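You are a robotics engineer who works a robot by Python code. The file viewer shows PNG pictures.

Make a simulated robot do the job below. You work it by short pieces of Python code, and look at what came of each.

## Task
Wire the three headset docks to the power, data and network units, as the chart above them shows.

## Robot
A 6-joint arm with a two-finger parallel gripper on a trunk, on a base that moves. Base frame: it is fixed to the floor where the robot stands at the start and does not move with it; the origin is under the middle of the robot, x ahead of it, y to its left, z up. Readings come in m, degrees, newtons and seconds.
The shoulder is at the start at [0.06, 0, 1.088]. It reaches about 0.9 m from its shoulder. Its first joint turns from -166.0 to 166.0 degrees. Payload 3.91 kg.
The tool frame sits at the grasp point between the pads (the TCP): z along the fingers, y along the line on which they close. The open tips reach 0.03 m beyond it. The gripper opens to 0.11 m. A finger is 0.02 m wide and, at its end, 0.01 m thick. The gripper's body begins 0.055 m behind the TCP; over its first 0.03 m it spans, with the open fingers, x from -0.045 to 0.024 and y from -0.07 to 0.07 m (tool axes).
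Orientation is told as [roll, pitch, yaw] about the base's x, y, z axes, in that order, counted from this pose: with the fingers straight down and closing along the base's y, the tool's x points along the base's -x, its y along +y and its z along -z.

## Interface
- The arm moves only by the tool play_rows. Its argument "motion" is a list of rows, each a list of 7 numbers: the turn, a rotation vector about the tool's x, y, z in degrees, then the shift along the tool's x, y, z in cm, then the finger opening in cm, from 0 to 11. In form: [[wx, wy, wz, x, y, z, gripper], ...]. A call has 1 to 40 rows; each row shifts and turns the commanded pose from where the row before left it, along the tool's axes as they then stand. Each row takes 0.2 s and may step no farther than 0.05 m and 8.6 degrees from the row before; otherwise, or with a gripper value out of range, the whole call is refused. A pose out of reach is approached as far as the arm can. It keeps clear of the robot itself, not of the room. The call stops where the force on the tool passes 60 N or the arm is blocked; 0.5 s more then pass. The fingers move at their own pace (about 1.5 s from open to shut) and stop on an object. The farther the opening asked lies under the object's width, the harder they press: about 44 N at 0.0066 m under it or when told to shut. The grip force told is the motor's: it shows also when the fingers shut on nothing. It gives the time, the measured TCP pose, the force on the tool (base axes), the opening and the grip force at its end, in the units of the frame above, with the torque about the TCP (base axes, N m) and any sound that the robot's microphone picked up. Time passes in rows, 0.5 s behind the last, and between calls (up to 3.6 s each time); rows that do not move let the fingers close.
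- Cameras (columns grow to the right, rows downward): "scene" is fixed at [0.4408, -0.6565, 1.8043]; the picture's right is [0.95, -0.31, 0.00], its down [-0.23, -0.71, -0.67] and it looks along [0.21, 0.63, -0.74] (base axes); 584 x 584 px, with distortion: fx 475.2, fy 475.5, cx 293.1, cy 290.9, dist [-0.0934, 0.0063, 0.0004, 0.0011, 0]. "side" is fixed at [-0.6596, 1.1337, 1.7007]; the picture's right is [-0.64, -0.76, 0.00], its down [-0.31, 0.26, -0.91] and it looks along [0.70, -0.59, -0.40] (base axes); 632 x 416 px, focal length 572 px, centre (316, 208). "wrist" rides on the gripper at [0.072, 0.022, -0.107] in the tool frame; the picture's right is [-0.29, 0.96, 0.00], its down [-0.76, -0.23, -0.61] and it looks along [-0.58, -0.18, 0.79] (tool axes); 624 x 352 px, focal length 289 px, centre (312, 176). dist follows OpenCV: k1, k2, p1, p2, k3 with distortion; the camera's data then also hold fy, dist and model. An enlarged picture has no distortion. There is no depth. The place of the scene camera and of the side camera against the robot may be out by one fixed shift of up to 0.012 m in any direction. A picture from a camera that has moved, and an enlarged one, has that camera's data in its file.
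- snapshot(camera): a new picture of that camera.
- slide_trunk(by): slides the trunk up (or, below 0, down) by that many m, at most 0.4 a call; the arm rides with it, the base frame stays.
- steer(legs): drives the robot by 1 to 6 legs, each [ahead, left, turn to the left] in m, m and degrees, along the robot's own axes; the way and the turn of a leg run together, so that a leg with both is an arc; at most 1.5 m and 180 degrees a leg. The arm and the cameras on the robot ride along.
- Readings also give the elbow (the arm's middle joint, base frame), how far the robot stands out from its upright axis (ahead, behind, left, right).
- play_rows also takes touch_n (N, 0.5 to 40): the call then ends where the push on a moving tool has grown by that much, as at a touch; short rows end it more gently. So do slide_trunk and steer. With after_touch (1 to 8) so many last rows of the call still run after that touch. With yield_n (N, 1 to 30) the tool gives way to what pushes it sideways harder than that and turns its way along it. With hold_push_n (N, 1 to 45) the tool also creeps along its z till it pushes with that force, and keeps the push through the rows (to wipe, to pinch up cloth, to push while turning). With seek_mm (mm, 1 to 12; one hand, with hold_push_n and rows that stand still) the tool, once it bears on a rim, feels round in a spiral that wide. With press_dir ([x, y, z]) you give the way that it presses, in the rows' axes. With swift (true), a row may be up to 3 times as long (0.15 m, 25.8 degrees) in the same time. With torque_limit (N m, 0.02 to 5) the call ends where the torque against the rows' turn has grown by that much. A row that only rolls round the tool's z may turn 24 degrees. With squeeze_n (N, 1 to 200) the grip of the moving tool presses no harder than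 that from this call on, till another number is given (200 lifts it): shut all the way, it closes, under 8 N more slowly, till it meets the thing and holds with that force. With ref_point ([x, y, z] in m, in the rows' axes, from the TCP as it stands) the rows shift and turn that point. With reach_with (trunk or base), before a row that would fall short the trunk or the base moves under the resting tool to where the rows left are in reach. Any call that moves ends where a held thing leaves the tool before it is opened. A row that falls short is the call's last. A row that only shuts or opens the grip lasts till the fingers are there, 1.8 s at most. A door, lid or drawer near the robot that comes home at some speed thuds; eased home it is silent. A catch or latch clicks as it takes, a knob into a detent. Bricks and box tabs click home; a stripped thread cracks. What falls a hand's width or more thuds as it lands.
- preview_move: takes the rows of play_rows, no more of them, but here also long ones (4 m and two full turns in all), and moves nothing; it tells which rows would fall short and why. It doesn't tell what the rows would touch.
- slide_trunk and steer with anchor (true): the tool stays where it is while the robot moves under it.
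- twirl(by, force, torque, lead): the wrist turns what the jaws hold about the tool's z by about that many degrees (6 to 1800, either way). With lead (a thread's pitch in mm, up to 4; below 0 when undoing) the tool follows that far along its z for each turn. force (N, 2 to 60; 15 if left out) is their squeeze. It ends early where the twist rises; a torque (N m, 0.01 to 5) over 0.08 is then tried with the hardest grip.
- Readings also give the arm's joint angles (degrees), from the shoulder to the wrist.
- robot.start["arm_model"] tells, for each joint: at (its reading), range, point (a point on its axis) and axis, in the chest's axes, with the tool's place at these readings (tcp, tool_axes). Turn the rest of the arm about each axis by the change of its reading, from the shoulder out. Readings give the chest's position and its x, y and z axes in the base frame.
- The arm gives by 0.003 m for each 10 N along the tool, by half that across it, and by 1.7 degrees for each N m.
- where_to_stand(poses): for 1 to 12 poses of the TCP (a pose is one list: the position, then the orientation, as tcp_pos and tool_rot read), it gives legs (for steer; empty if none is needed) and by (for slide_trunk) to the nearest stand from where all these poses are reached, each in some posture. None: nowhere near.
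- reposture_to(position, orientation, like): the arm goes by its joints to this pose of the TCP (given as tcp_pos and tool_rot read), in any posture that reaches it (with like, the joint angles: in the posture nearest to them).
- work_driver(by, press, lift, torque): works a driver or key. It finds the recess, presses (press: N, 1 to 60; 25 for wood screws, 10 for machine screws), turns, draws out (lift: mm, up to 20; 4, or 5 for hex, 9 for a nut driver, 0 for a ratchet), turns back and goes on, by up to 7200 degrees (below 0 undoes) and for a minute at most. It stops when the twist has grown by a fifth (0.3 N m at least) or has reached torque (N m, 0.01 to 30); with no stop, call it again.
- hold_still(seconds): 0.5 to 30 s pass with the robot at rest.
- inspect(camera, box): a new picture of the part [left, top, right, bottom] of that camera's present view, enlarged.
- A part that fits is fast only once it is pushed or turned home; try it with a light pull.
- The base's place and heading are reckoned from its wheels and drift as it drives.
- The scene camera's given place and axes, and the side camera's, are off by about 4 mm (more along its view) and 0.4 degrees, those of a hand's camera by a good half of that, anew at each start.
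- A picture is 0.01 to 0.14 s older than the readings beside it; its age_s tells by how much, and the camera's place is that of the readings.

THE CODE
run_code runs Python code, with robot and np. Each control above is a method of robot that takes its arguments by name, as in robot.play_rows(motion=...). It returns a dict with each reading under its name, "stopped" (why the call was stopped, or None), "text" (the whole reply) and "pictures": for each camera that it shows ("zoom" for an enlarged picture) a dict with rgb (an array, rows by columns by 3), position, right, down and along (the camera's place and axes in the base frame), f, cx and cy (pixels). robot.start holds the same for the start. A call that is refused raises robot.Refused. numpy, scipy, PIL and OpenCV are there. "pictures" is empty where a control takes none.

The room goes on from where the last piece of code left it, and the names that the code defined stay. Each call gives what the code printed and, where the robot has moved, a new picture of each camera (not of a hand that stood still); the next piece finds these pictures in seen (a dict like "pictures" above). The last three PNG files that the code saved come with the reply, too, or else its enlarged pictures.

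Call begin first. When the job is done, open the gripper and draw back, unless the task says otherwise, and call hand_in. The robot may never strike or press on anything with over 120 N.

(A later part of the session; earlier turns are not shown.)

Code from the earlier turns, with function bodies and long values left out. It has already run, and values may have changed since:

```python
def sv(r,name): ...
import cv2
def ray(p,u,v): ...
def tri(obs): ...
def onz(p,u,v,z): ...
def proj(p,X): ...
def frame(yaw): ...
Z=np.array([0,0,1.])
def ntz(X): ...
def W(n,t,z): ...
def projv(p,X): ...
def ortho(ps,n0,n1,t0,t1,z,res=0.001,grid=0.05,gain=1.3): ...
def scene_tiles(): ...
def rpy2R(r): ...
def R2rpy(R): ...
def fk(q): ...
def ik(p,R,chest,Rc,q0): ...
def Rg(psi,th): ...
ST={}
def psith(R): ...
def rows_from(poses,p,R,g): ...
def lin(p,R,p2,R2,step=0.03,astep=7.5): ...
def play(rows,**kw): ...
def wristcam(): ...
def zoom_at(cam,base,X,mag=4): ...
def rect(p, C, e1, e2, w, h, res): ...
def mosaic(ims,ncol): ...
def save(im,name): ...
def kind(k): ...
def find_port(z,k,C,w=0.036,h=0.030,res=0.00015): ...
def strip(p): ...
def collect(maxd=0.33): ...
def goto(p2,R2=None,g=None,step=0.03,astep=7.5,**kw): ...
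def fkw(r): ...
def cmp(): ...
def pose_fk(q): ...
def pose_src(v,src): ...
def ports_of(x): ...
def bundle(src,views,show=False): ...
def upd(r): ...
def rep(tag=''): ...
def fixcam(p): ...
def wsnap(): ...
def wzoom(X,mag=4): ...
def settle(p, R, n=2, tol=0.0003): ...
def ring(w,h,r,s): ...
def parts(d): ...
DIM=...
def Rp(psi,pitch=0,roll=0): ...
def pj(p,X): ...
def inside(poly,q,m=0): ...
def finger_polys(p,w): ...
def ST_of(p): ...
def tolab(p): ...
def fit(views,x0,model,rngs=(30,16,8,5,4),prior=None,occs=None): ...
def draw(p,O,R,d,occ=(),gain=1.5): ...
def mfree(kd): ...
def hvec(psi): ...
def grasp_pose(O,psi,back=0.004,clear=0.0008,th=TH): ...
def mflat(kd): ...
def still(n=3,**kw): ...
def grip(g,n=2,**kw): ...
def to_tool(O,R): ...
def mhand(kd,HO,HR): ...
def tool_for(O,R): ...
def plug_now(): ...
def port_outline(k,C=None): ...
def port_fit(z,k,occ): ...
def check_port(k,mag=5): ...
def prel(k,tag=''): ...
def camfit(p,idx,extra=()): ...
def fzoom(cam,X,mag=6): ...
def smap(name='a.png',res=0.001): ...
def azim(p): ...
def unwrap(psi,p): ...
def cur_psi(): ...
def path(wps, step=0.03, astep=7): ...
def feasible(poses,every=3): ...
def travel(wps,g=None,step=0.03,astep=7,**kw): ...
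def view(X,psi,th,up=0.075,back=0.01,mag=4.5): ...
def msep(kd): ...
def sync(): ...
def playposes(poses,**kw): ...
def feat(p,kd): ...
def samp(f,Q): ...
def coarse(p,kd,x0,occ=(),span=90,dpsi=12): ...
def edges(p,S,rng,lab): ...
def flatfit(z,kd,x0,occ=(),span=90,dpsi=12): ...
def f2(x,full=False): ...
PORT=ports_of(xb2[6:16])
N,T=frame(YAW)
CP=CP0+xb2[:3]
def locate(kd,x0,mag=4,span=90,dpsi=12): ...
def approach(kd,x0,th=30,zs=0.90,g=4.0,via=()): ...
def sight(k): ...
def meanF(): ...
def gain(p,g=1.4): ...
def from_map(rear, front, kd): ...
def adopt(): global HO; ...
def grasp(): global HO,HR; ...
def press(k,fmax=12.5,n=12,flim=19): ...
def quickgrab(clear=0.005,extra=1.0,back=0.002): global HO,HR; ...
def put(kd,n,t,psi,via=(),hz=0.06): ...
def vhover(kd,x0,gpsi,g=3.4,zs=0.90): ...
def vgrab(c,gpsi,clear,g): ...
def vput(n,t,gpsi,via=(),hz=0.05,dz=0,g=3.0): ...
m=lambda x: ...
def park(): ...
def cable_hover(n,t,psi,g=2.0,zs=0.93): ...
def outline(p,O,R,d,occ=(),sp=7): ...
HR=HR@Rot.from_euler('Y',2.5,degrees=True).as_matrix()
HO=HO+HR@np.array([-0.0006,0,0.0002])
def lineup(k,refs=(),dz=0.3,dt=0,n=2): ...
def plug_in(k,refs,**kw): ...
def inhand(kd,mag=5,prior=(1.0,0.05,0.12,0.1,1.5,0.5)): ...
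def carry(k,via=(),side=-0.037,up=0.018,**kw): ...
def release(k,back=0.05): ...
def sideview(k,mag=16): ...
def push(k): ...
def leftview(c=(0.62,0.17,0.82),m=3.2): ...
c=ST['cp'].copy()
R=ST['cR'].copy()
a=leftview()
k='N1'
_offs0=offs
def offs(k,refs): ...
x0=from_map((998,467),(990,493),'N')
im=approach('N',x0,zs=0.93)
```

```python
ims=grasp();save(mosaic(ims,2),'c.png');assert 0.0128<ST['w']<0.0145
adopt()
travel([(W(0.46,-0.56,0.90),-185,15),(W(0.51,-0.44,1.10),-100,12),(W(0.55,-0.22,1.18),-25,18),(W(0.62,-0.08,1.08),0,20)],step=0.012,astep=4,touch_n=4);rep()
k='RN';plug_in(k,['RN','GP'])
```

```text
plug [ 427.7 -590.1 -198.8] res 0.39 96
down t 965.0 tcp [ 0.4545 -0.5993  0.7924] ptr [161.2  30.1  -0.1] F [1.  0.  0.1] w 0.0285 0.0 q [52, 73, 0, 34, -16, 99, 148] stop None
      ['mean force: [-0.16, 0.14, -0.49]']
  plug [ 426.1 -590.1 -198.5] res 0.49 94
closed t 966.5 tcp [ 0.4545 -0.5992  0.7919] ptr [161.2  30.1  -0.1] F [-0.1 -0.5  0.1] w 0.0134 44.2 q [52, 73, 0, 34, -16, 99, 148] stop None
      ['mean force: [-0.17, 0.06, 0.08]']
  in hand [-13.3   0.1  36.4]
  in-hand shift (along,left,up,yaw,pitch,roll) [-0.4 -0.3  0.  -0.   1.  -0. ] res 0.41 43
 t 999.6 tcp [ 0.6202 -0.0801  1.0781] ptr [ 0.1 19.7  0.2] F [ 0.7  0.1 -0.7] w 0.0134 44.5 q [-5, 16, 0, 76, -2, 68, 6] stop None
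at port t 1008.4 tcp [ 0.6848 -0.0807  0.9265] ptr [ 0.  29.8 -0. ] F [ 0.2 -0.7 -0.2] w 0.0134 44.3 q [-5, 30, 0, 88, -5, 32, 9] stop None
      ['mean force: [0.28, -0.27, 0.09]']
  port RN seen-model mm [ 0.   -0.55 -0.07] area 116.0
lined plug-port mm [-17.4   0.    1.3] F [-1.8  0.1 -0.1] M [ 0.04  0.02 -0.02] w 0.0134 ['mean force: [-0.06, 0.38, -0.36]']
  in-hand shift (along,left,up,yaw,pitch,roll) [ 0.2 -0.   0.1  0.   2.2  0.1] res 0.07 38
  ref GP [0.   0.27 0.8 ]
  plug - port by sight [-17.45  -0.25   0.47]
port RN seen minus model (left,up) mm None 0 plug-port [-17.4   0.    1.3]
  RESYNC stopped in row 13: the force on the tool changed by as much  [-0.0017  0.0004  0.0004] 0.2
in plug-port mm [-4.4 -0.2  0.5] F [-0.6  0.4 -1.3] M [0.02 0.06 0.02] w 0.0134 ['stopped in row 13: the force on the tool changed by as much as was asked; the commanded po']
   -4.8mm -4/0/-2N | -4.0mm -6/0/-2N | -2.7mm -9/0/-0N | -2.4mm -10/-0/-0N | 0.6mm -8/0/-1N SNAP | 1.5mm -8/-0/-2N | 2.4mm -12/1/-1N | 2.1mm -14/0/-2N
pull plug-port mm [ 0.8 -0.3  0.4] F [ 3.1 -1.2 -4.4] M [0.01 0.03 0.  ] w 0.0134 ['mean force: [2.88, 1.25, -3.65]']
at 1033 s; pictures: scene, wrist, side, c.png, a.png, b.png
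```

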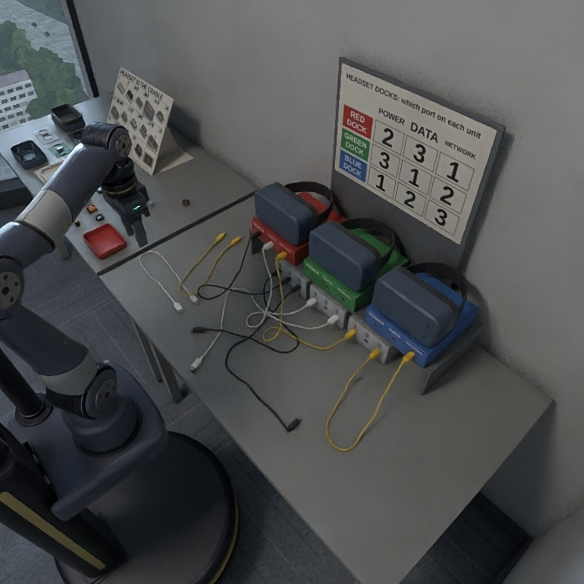

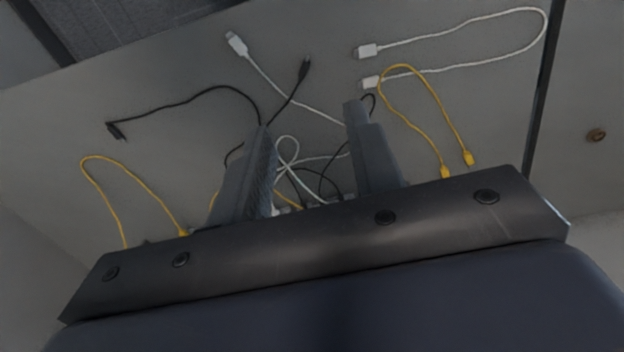

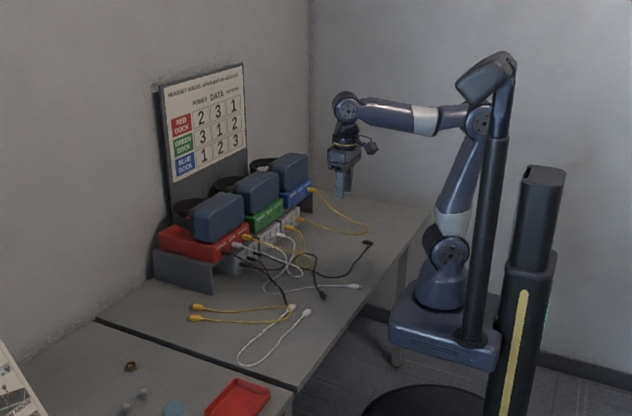

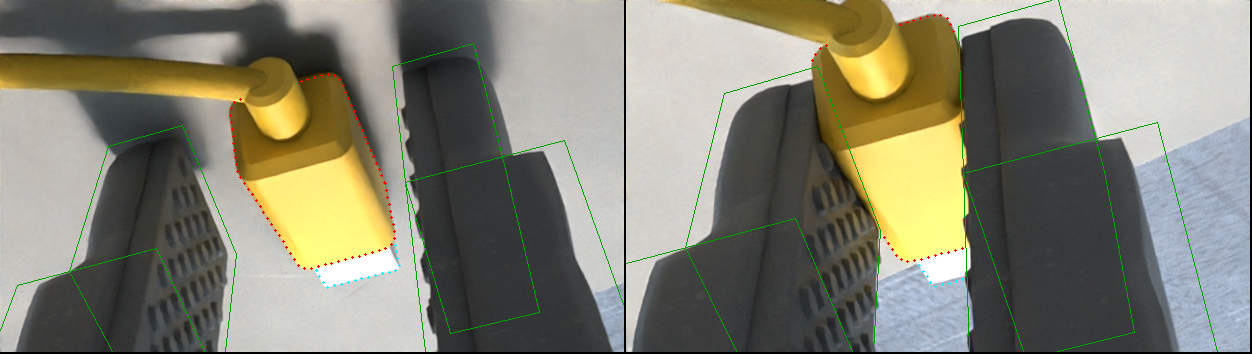

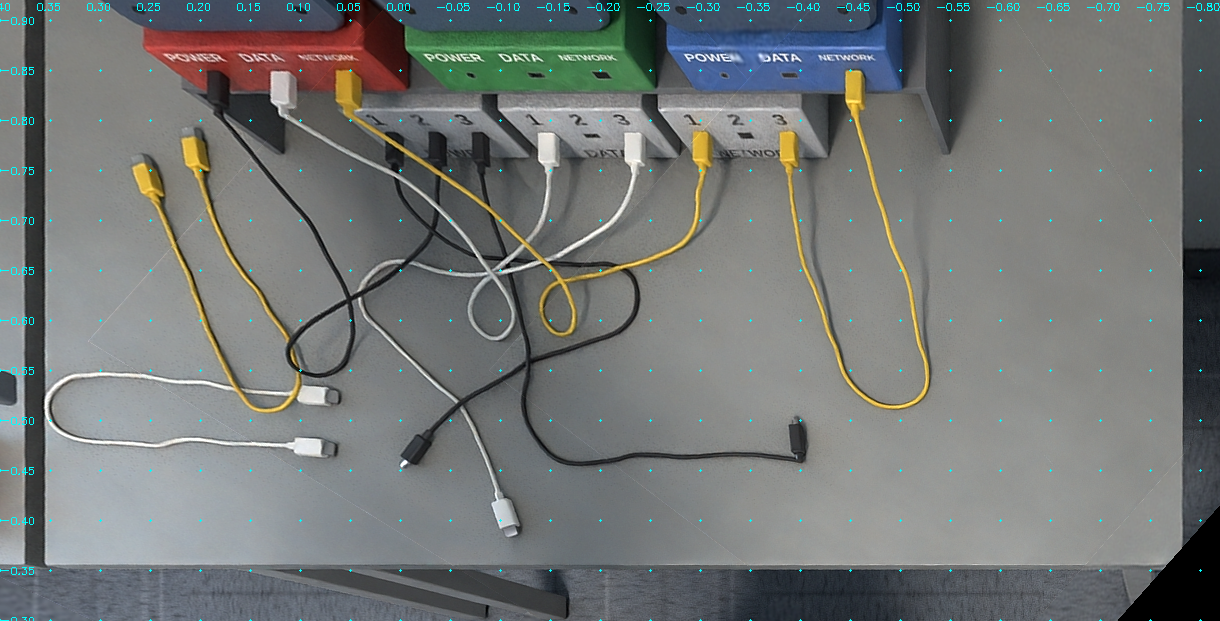

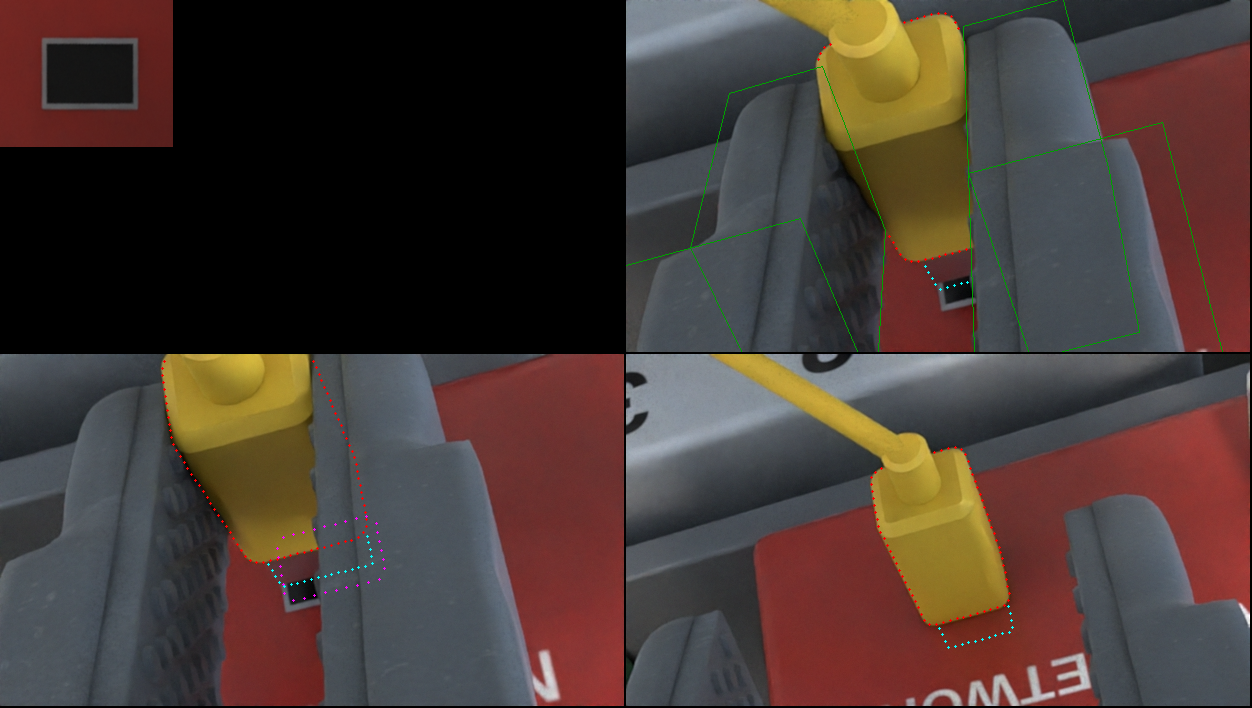

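```python
_lineup0=lineup
def lineup(k,refs=(),dz=None,dt=0,n=2):
    return _lineup0(k,refs,{'P':0.3,'D':0.6,'N':-0.2}[kind(k)] if dz is None else dz,dt,n)
x0=from_map((153,192),(143,167),'N');print(x0)
im=approach('N',x0,zs=0.93,via=[(W(0.6,0.22,1.0),15,15)]);ims=grasp();save(mosaic([im]+ims,2),'a.png');assert 0.0128<ST['w']<0.0145
adopt()
travel([(W(0.67,0.25,0.92),22,28),(W(0.60,0.24,1.10),30,30),(W(0.60,0.22,1.22),33,42)],step=0.012,astep=4,touch_n=4);rep()
save(leftview(),'b.png')
```

```text
[753.2201 257.0881  21.8014]
hover t 1039.3 tcp [0.7255 0.2456 0.8278] ptr [22.1 29.9  0.1] F [-0.1  0.2  0.1] w 0.0397 0.0 q [-34, 58, 0, 57, -10, 36, 19] stop None
      ['mean force: [0.02, -0.19, -0.11]']
  plug [752.1 257.5  19.9] res 0.47 84
  plug [753.6 257.4  20.3] res 0.58 94
down t 1043.3 tcp [0.7268 0.2479 0.7942] ptr [20.1 30.2 -0. ] F [ 1.  -1.  -0.2] w 0.0288 0.0 q [-34, 62, 0, 57, -14, 33, 24] stop None
      ['mean force: [0.17, -0.35, 0.02]']
  plug [754.2 257.5  20.2] res 0.58 94
closed t 1044.8 tcp [0.726  0.2486 0.7933] ptr [20.1 30.1 -0.1] F [ 0.4 -1.1  0.1] w 0.0136 43.9 q [-34, 62, 0, 57, -14, 33, 24] stop None
      ['mean force: [0.03, -0.07, -0.16]']
  in hand [-10.9   0.1  36.3]
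  in-hand shift (along,left,up,yaw,pitch,roll) [-1.5 -0.   1.   0.   0.4 -0.2] res 0.34 47
 t 1063.9 tcp [0.5992 0.222  1.2202] ptr [33.  41.9 -0.4] F [-0.4  0.8 -0.6] w 0.0136 43.9 q [-38, 21, 0, 53, -4, 64, 6] stop None
at 1064 s; pictures: scene, wrist, side, a.png, b.png
```

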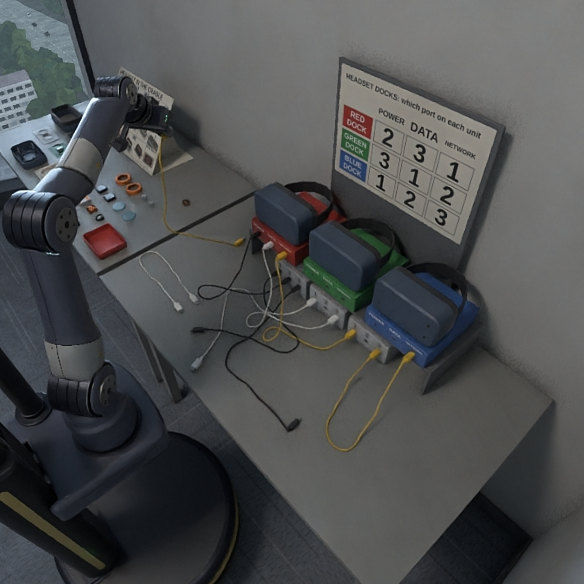

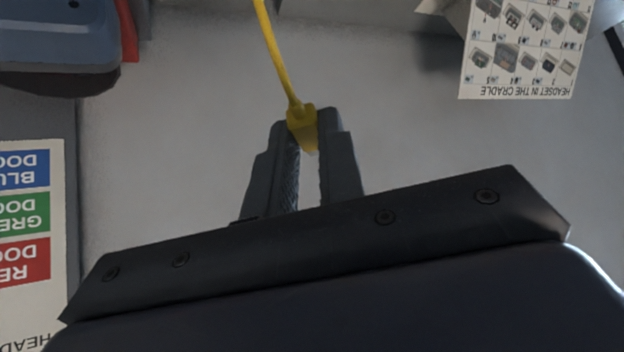

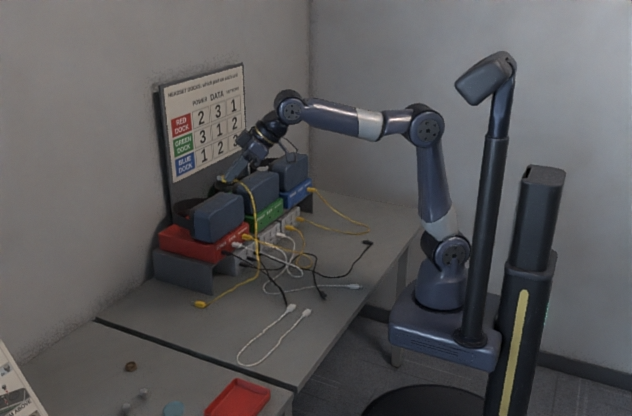

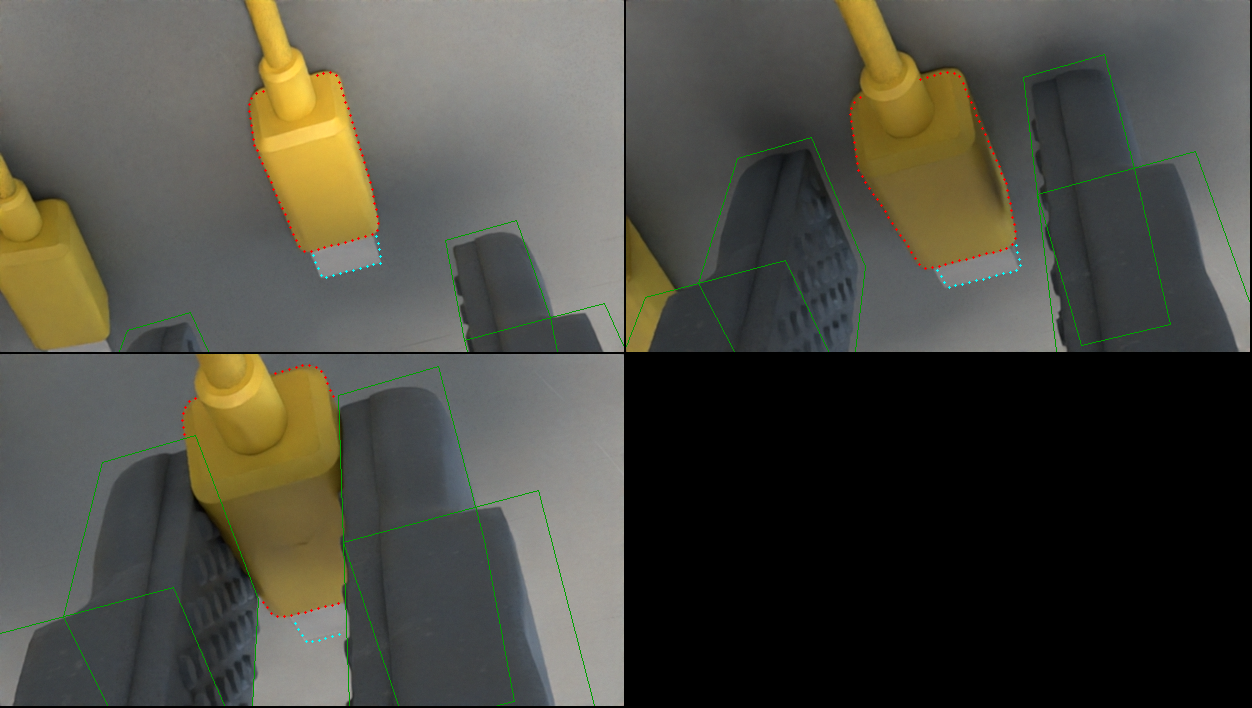

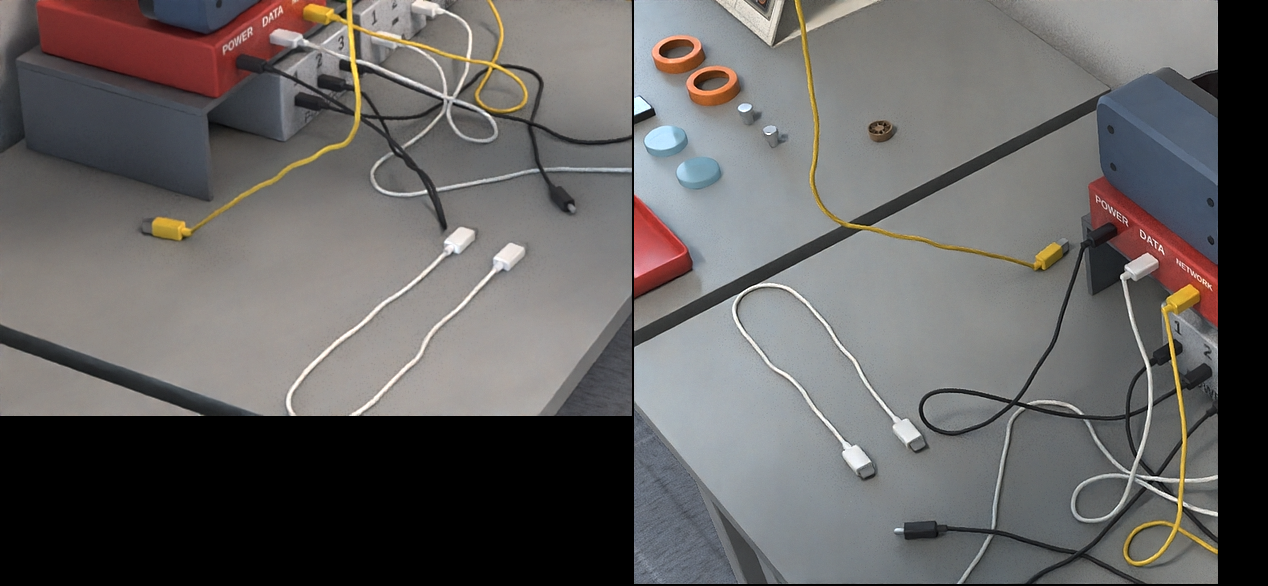

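```python
travel([(W(0.64,0.20,1.34),32,62),(W(0.63,0.19,1.42),32,72)],step=0.008,astep=3);still(8)
travel([(W(0.55,0.16,1.45),32,65),(W(0.47,0.08,1.46),30,55),(W(0.45,-0.12,1.46),0,50),(W(0.44,-0.38,1.45),-40,55),(W(0.43,-0.66,1.41),-58,78)],step=0.01,astep=3);still(15);rep()
travel([(W(0.43,-0.66,1.36),-58,72),(W(0.50,-0.60,1.28),-48,56),(W(0.57,-0.52,1.14),-30,35),(W(0.63,-0.43,0.96),-8,22)],step=0.01,astep=3);rep()
k='N2';plug_in(k,['N2'])
```

```text
t 1098.1 tcp [ 0.4305 -0.6581  1.4091] ptr [-57.8  77.9   0. ] F [-0.1  0.2  0.2] w 0.0136 43.6 q [65, 21, 0, 39, 9, 43, -8] stop None
      ['mean force: [-0.21, 0.1, -0.46]']
 t 1111.7 tcp [ 0.6322 -0.4271  0.9603] ptr [-8.  22.1  0.4] F [-0.4  0.8  0.4] w 0.0136 44.1 q [36, 36, 0, 70, 13, 55, -33] stop None
at port t 1119.2 tcp [ 0.6905 -0.3936  0.8428] ptr [-0.1 30.   0.2] F [ 0.4 -0.2 -0.5] w 0.0136 44.2 q [32, 48, 0, 74, 28, 35, -51] stop None
      ['mean force: [-0.1, -0.02, 0.02]']
  port N2 seen-model mm [-0.   -0.45 -0.38] area 117.3
lined plug-port mm [-17.4  -0.4  -0.3] F [-0.1 -0.1 -0.3] M [ 0.    0.   -0.02] w 0.0136 ['mean force: [-0.2, -0.05, -0.34]']
  in-hand shift (along,left,up,yaw,pitch,roll) [-0.1  0.   0.1  0.   0.4 -0.5] res 0.47 48
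  no reference seen
  plug - port by sight [-17.36  -0.21  -0.16]
port N2 seen minus model (left,up) mm None 0 plug-port [-17.4  -0.4  -0.3]
  RESYNC stopped in row 7: the force on the tool changed by as much a [-0.0085 -0.0001  0.0009] 0.2
in plug-port mm [-11.1  -0.5   0.4] F [ 0.6 -0.5 -0.3] M [-0.05  0.01  0.06] w 0.0136 ['stopped in row 7: the force on the tool changed by as much as was asked; the commanded pos']
  STUCK at the rim
at 1125 s; pictures: scene, wrist, side, b.png
```

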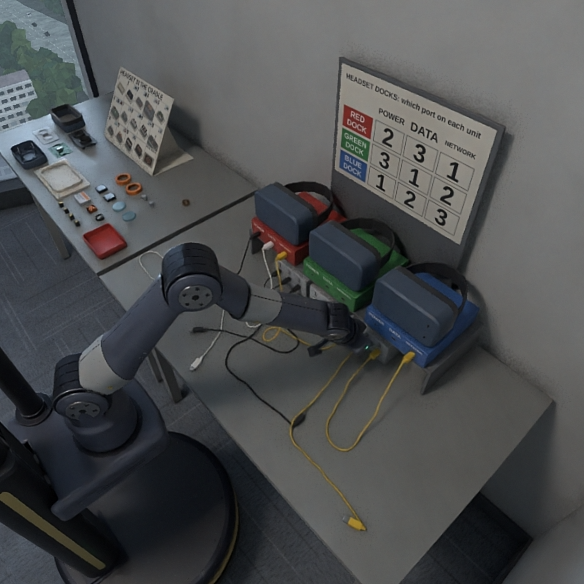

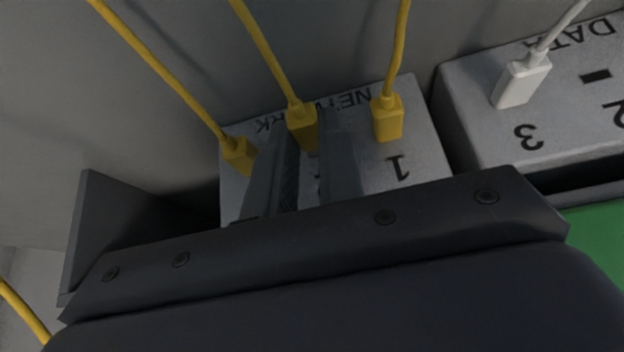

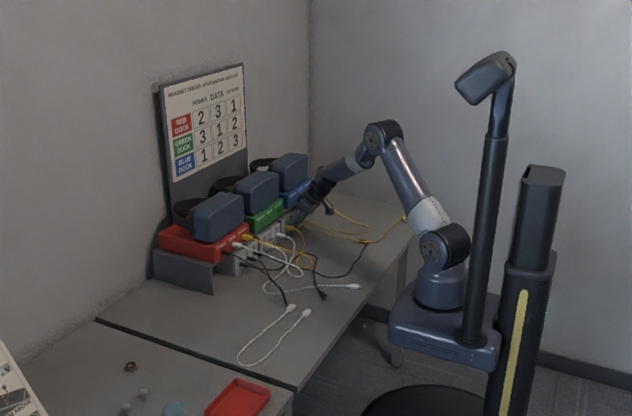

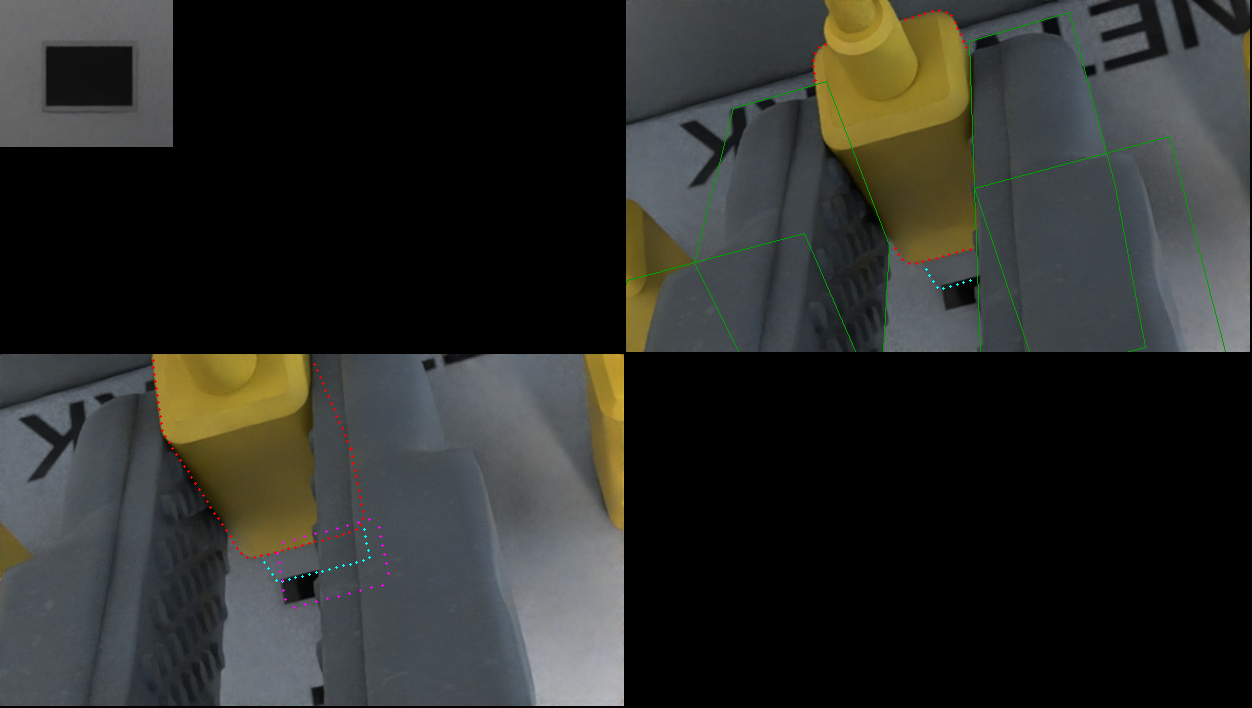

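```python
O,R=plug_now();z=wzoom(PORT[k]-0.002*N+0.002*Z,12)
im=gain(z,1.8);im2=draw(z,O,R,DIM['N'],gain=1.8)
for q in pj(z,port_outline(k)[0]): cv2.circle(im2,tuple(np.round(q).astype(int).tolist()),1,(255,0,255),-1)
save(mosaic([im,im2,sideview(k,20)],2),'a.png')
```

```text
at 1125 s; pictures: a.png
```

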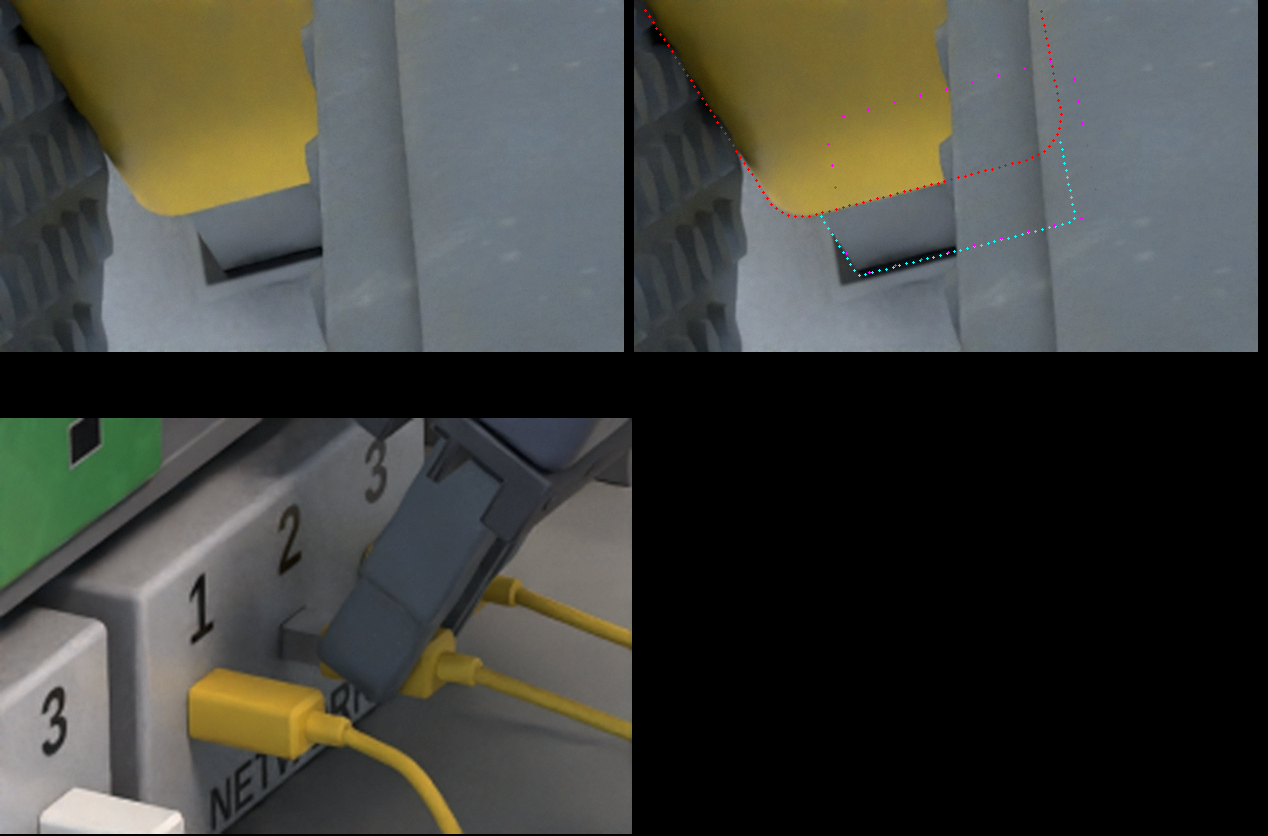

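```python
goto(ST['cp']-0.0002*T+0.0002*Z)
ok=press(k,n=4,flim=9)
e=prel(k)
if e[0]>-8.5:
    ok=press(k,flim=16)
    if ok: save(release(k),'b.png');park();smap()
```

```text
-10.2mm -1/1/0N | -8.7mm -3/0/-0N | -7.6mm -3/-0/-0N | -6.4mm -3/0/2N
 plug-port mm [-6.4 -0.4 -0.9] F [-3.3  0.2  1.3] M [0.02 0.02 0.03] w 0.0136 ['mean force: [-3.19, -1.06, 1.76]']
   -5.6mm -5/0/0N | -4.1mm -7/0/1N | -3.7mm -9/-0/2N | -0.9mm -8/-1/1N | -0.2mm -8/-0/1N SNAP | 1.1mm -12/-0/2N | 1.2mm -13/-1/2N
pull plug-port mm [-0.5 -0.2  0.1] F [ 3.1 -1.1 -0.5] M [-0.03 -0.1  -0.05] w 0.0136 ['mean force: [3.59, -0.39, -0.29]']
at 1145 s; pictures: scene, wrist, side, b.png, a.png
```

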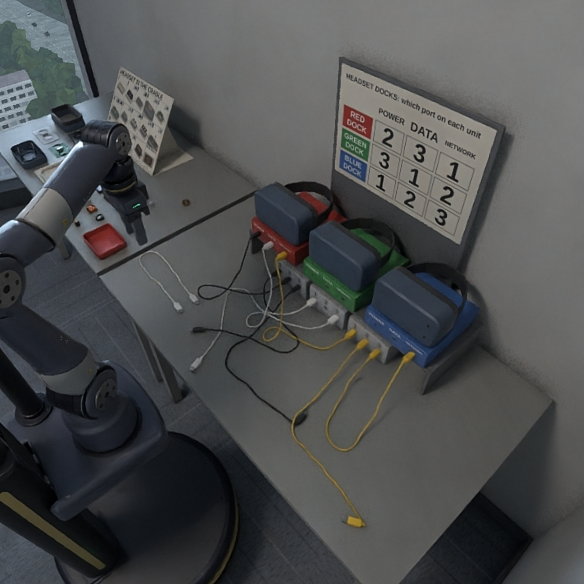

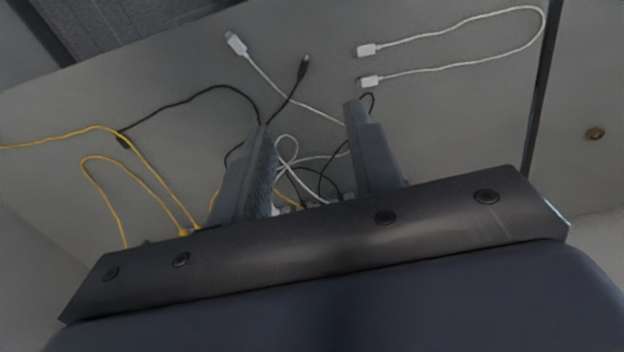

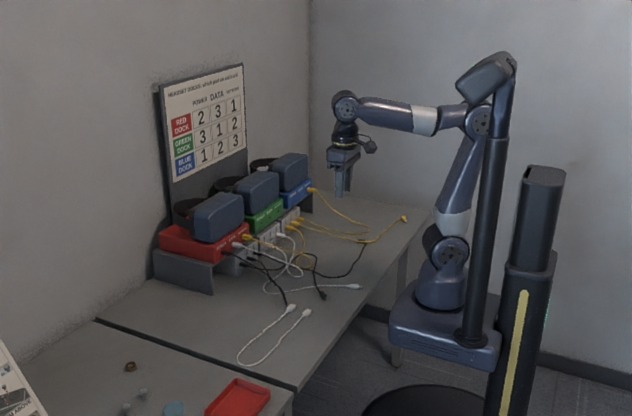

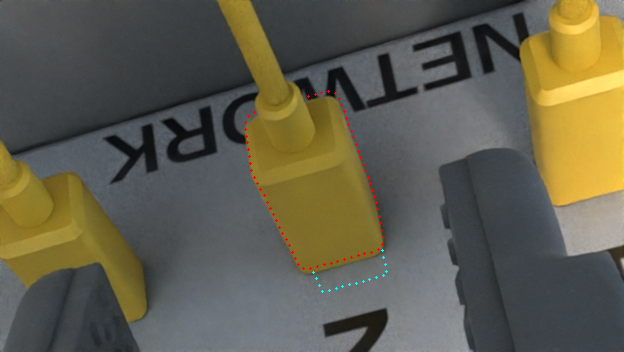

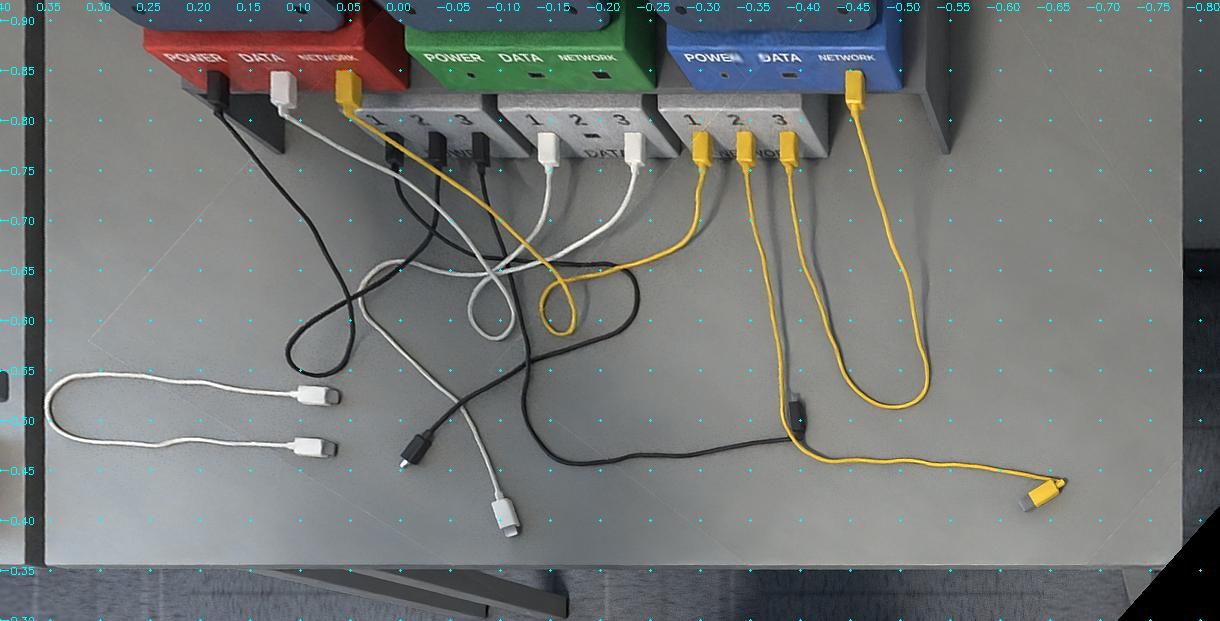

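```python
x0=from_map((304,395),(331,396),'D');print(x0)
im=approach('D',x0,zs=0.95,g=3.2);save(mosaic([im,gain(wsnap())],2),'a.png')
```

```text
[523.9929  68.8094 -92.1211]
hover t 1151.4 tcp [0.5235 0.0963 0.8286] ptr [-92.2  29.9   0.2] F [-0.4  0.3  0. ] w 0.0318 0.1 q [-40, 47, 0, 80, -22, 76, 142] stop None
      ['mean force: [-0.34, 0.35, 0.36]']
  plug [523.5  73.4 -93.4] res 0.6 71
at 1151 s; pictures: scene, wrist, side, a.png
```

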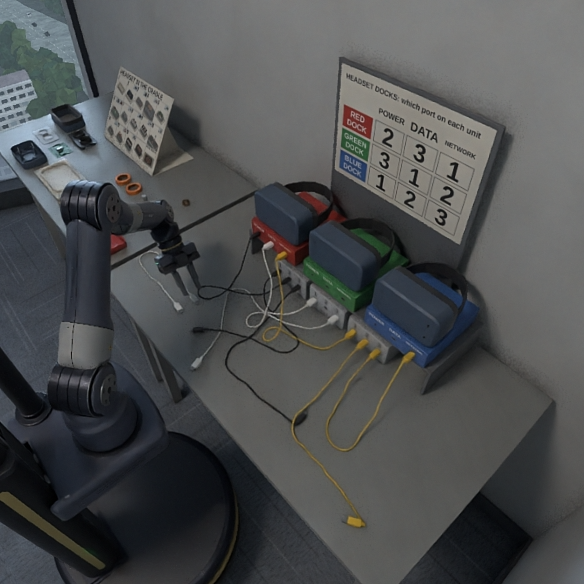

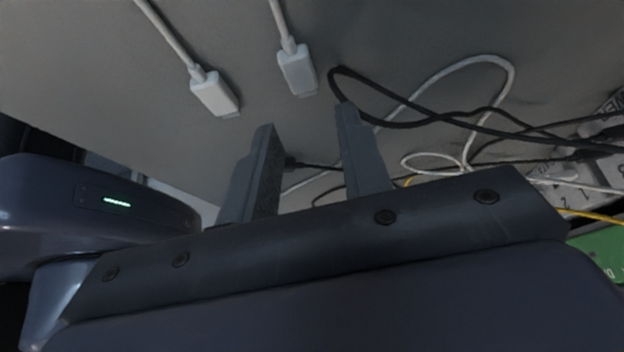

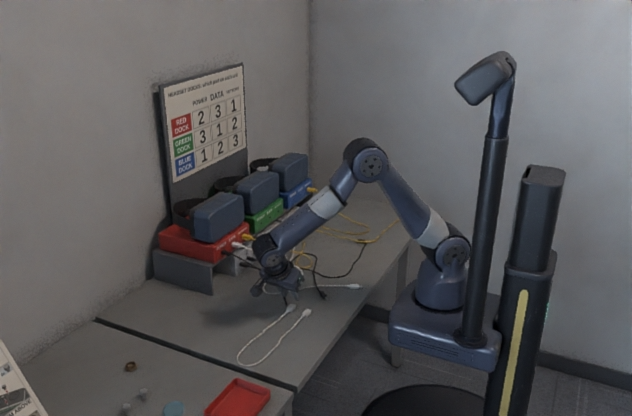

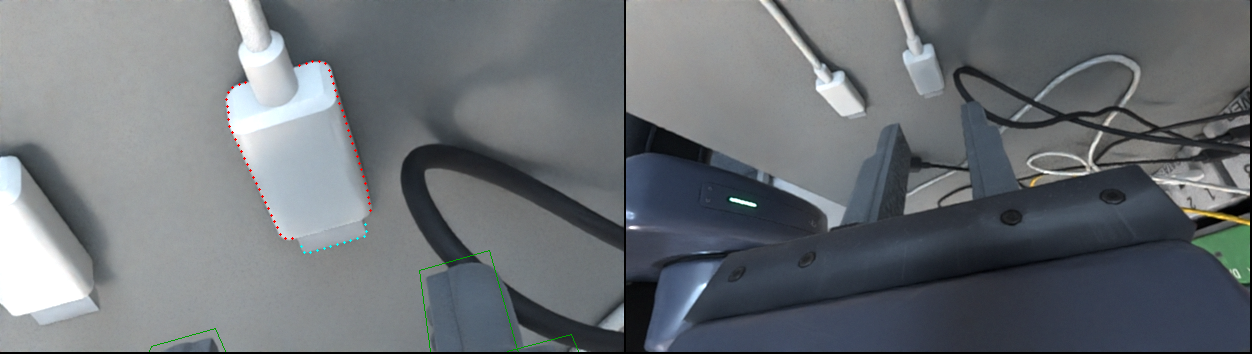

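```python
quickgrab(clear=0.001,extra=0.7,back=0.015);assert ST['w']>0.014
goto(ST['cp']+0.002*Z);goto(ST['cp']+0.032*T-0.004*N,step=0.005,touch_n=3);goto(ST['cp']-0.0018*Z,step=0.001)
grip(2.6,3);goto(ST['cp']+0.03*Z,step=0.01)
x0=ST['x']+np.array([-4,32,0]);p,R=grasp_pose(mflat('D')(x0)[0],x0[2]);goto(p+0.035*Z,R,g=3.2);still();sync()
ST['x'],q,im=locate('D',x0,3.5);save(im,'c.png')
ims=grasp();save(mosaic([im]+ims,2),'c.png')
```

```text
down t 1155.4 tcp [0.5252 0.1112 0.7928] ptr [-93.6  29.9  -0.2] F [ 0.5 -0.1  0.5] w 0.0236 0.1 q [-40, 52, 0, 77, -22, 74, 145] stop None
closed t 1156.5 tcp [0.525  0.1109 0.793 ] ptr [-93.6  30.   -0.2] F [ 1.5 -0.5 -0.1] w 0.0154 43.8 q [-40, 52, 0, 77, -22, 74, 145] stop None
      ['mean force: [-0.18, -0.01, 0.16]']
  plug [519.4 104.5 -96.3] res 0.5 69
  plug [518.8 105.  -96.4] res 0.5 78
down t 1167.9 tcp [0.5218 0.1333 0.7927] ptr [-96.2  29.8  -0. ] F [-0.   0.4 -0.1] w 0.0306 0.1 q [-42, 54, 0, 73, -20, 77, 147] stop None
      ['mean force: [-0.18, -0.19, -0.07]']
  plug [518.8 104.9 -97.1] res 0.5 76
closed t 1169.4 tcp [0.5215 0.1333 0.793 ] ptr [-96.6  30.   -0.1] F [-0.3  0.   2.8] w 0.0157 43.9 q [-42, 54, 0, 73, -20, 77, 148] stop None
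      ['mean force: [0.82, -0.16, 2.91]']
  in hand [-11.7   0.1  37.5]
  in-hand shift (along,left,up,yaw,pitch,roll) [-1.8  0.   0.9 -0.4 -0.7 -0.2] res 0.42 43
at 1171 s; pictures: scene, wrist, side, c.png
```

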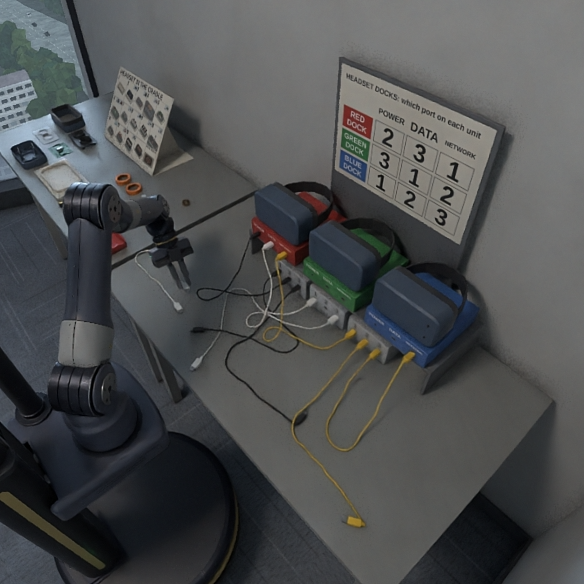

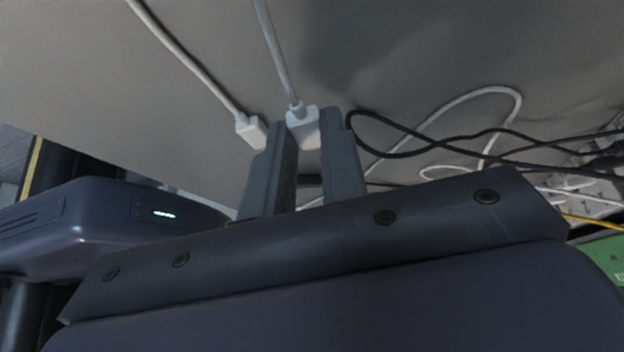

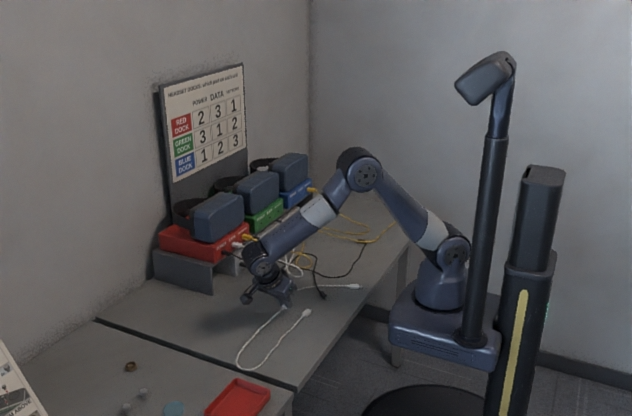

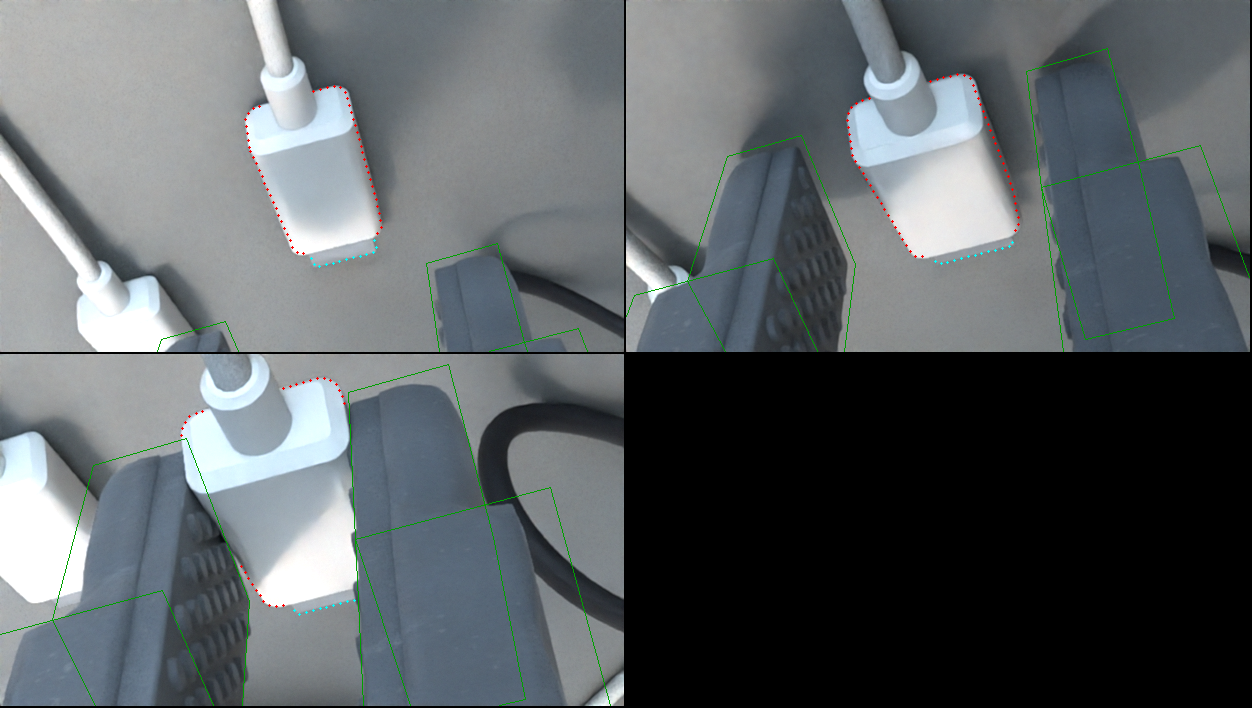

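```python
def adopt():
    global HO
    x=np.array(ST['xh'][:3])/1000;r=HR.T@(HO-CP);r/=np.linalg.norm(r);x=x-r*(x@r);HO=HO+HR@x;print('  adopted',(x*1000).round(1))
adopt()
def lineup(k,refs=(),dz=None,dt=0,n=2):
    return _lineup0(k,refs,{'P':0.3,'D':0.8,'N':0.0}[kind(k)] if dz is None else dz,dt,n)
travel([(W(0.51,0.13,0.92),-90,20),(W(0.53,0.05,1.08),-70,15),(W(0.58,-0.15,1.05),-30,15),(W(0.63,-0.23,0.95),-5,20)],step=0.012,astep=4,touch_n=4);rep()
k='D2';plug_in(k,['D2'],up=0.022)
```

```text
adopted [-0.1 -0.3 -0.1]
 t 1197.7 tcp [ 0.6299 -0.2283  0.9501] ptr [-5.  20.3  0.1] F [ 0.  -0.2 -1.2] w 0.0157 43.7 q [14, 25, 0, 88, 4, 47, -11] stop None
at port t 1204.5 tcp [ 0.6866 -0.2438  0.8486] ptr [ 0.2 30.2  0.2] F [ 0.5  0.3 -0.3] w 0.0157 43.8 q [16, 40, 0, 89, 20, 24, -33] stop None
      ['mean force: [0.18, 0.08, -0.34]']
  port D2 seen-model mm [-0.    0.09  0.18] area 74.5
lined plug-port mm [-13.9  -0.6   1.5] F [-0.3 -0.1 -0.7] M [-0.01 -0.01 -0.01] w 0.0157 ['mean force: [0.3, 0.37, 0.15]']
  in-hand shift (along,left,up,yaw,pitch,roll) [-0.1  0.1  0.  -0.   0.  -0.1] res 0.36 41
  no reference seen
  plug - port by sight [-13.86  -0.63   1.45]
  no reference seen
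  plug - port by sight [-13.86  -0.63   1.45]
port D2 seen minus model (left,up) mm None 0 plug-port [-13.9  -0.6   1.5]
  RESYNC stopped in row 10: the force on the tool changed by as much  [-0.0031 -0.0011 -0.0007] 0.3
in plug-port mm [-5.7 -0.9  0.1] F [-0.8  2.5 -0.8] M [0.05 0.06 0.04] w 0.0157 ['stopped in row 10: the force on the tool changed by as much as was asked; the commanded po']
   -5.6mm -4/0/-2N | -4.7mm -6/1/-2N | -3.7mm -8/1/-1N | -3.6mm -9/1/-1N | -1.2mm -9/1/-1N | -0.3mm -8/1/-2N SNAP | 0.8mm -9/-0/-3N | 0.9mm -13/-0/-1N
pull plug-port mm [ 0.2 -1.   0.8] F [ 3.5  0.8 -4.2] M [0.03 0.02 0.08] w 0.0157 ['mean force: [1.54, 1.34, -4.25]']
at 1231 s; pictures: scene, wrist, side, a.png, b.png
```

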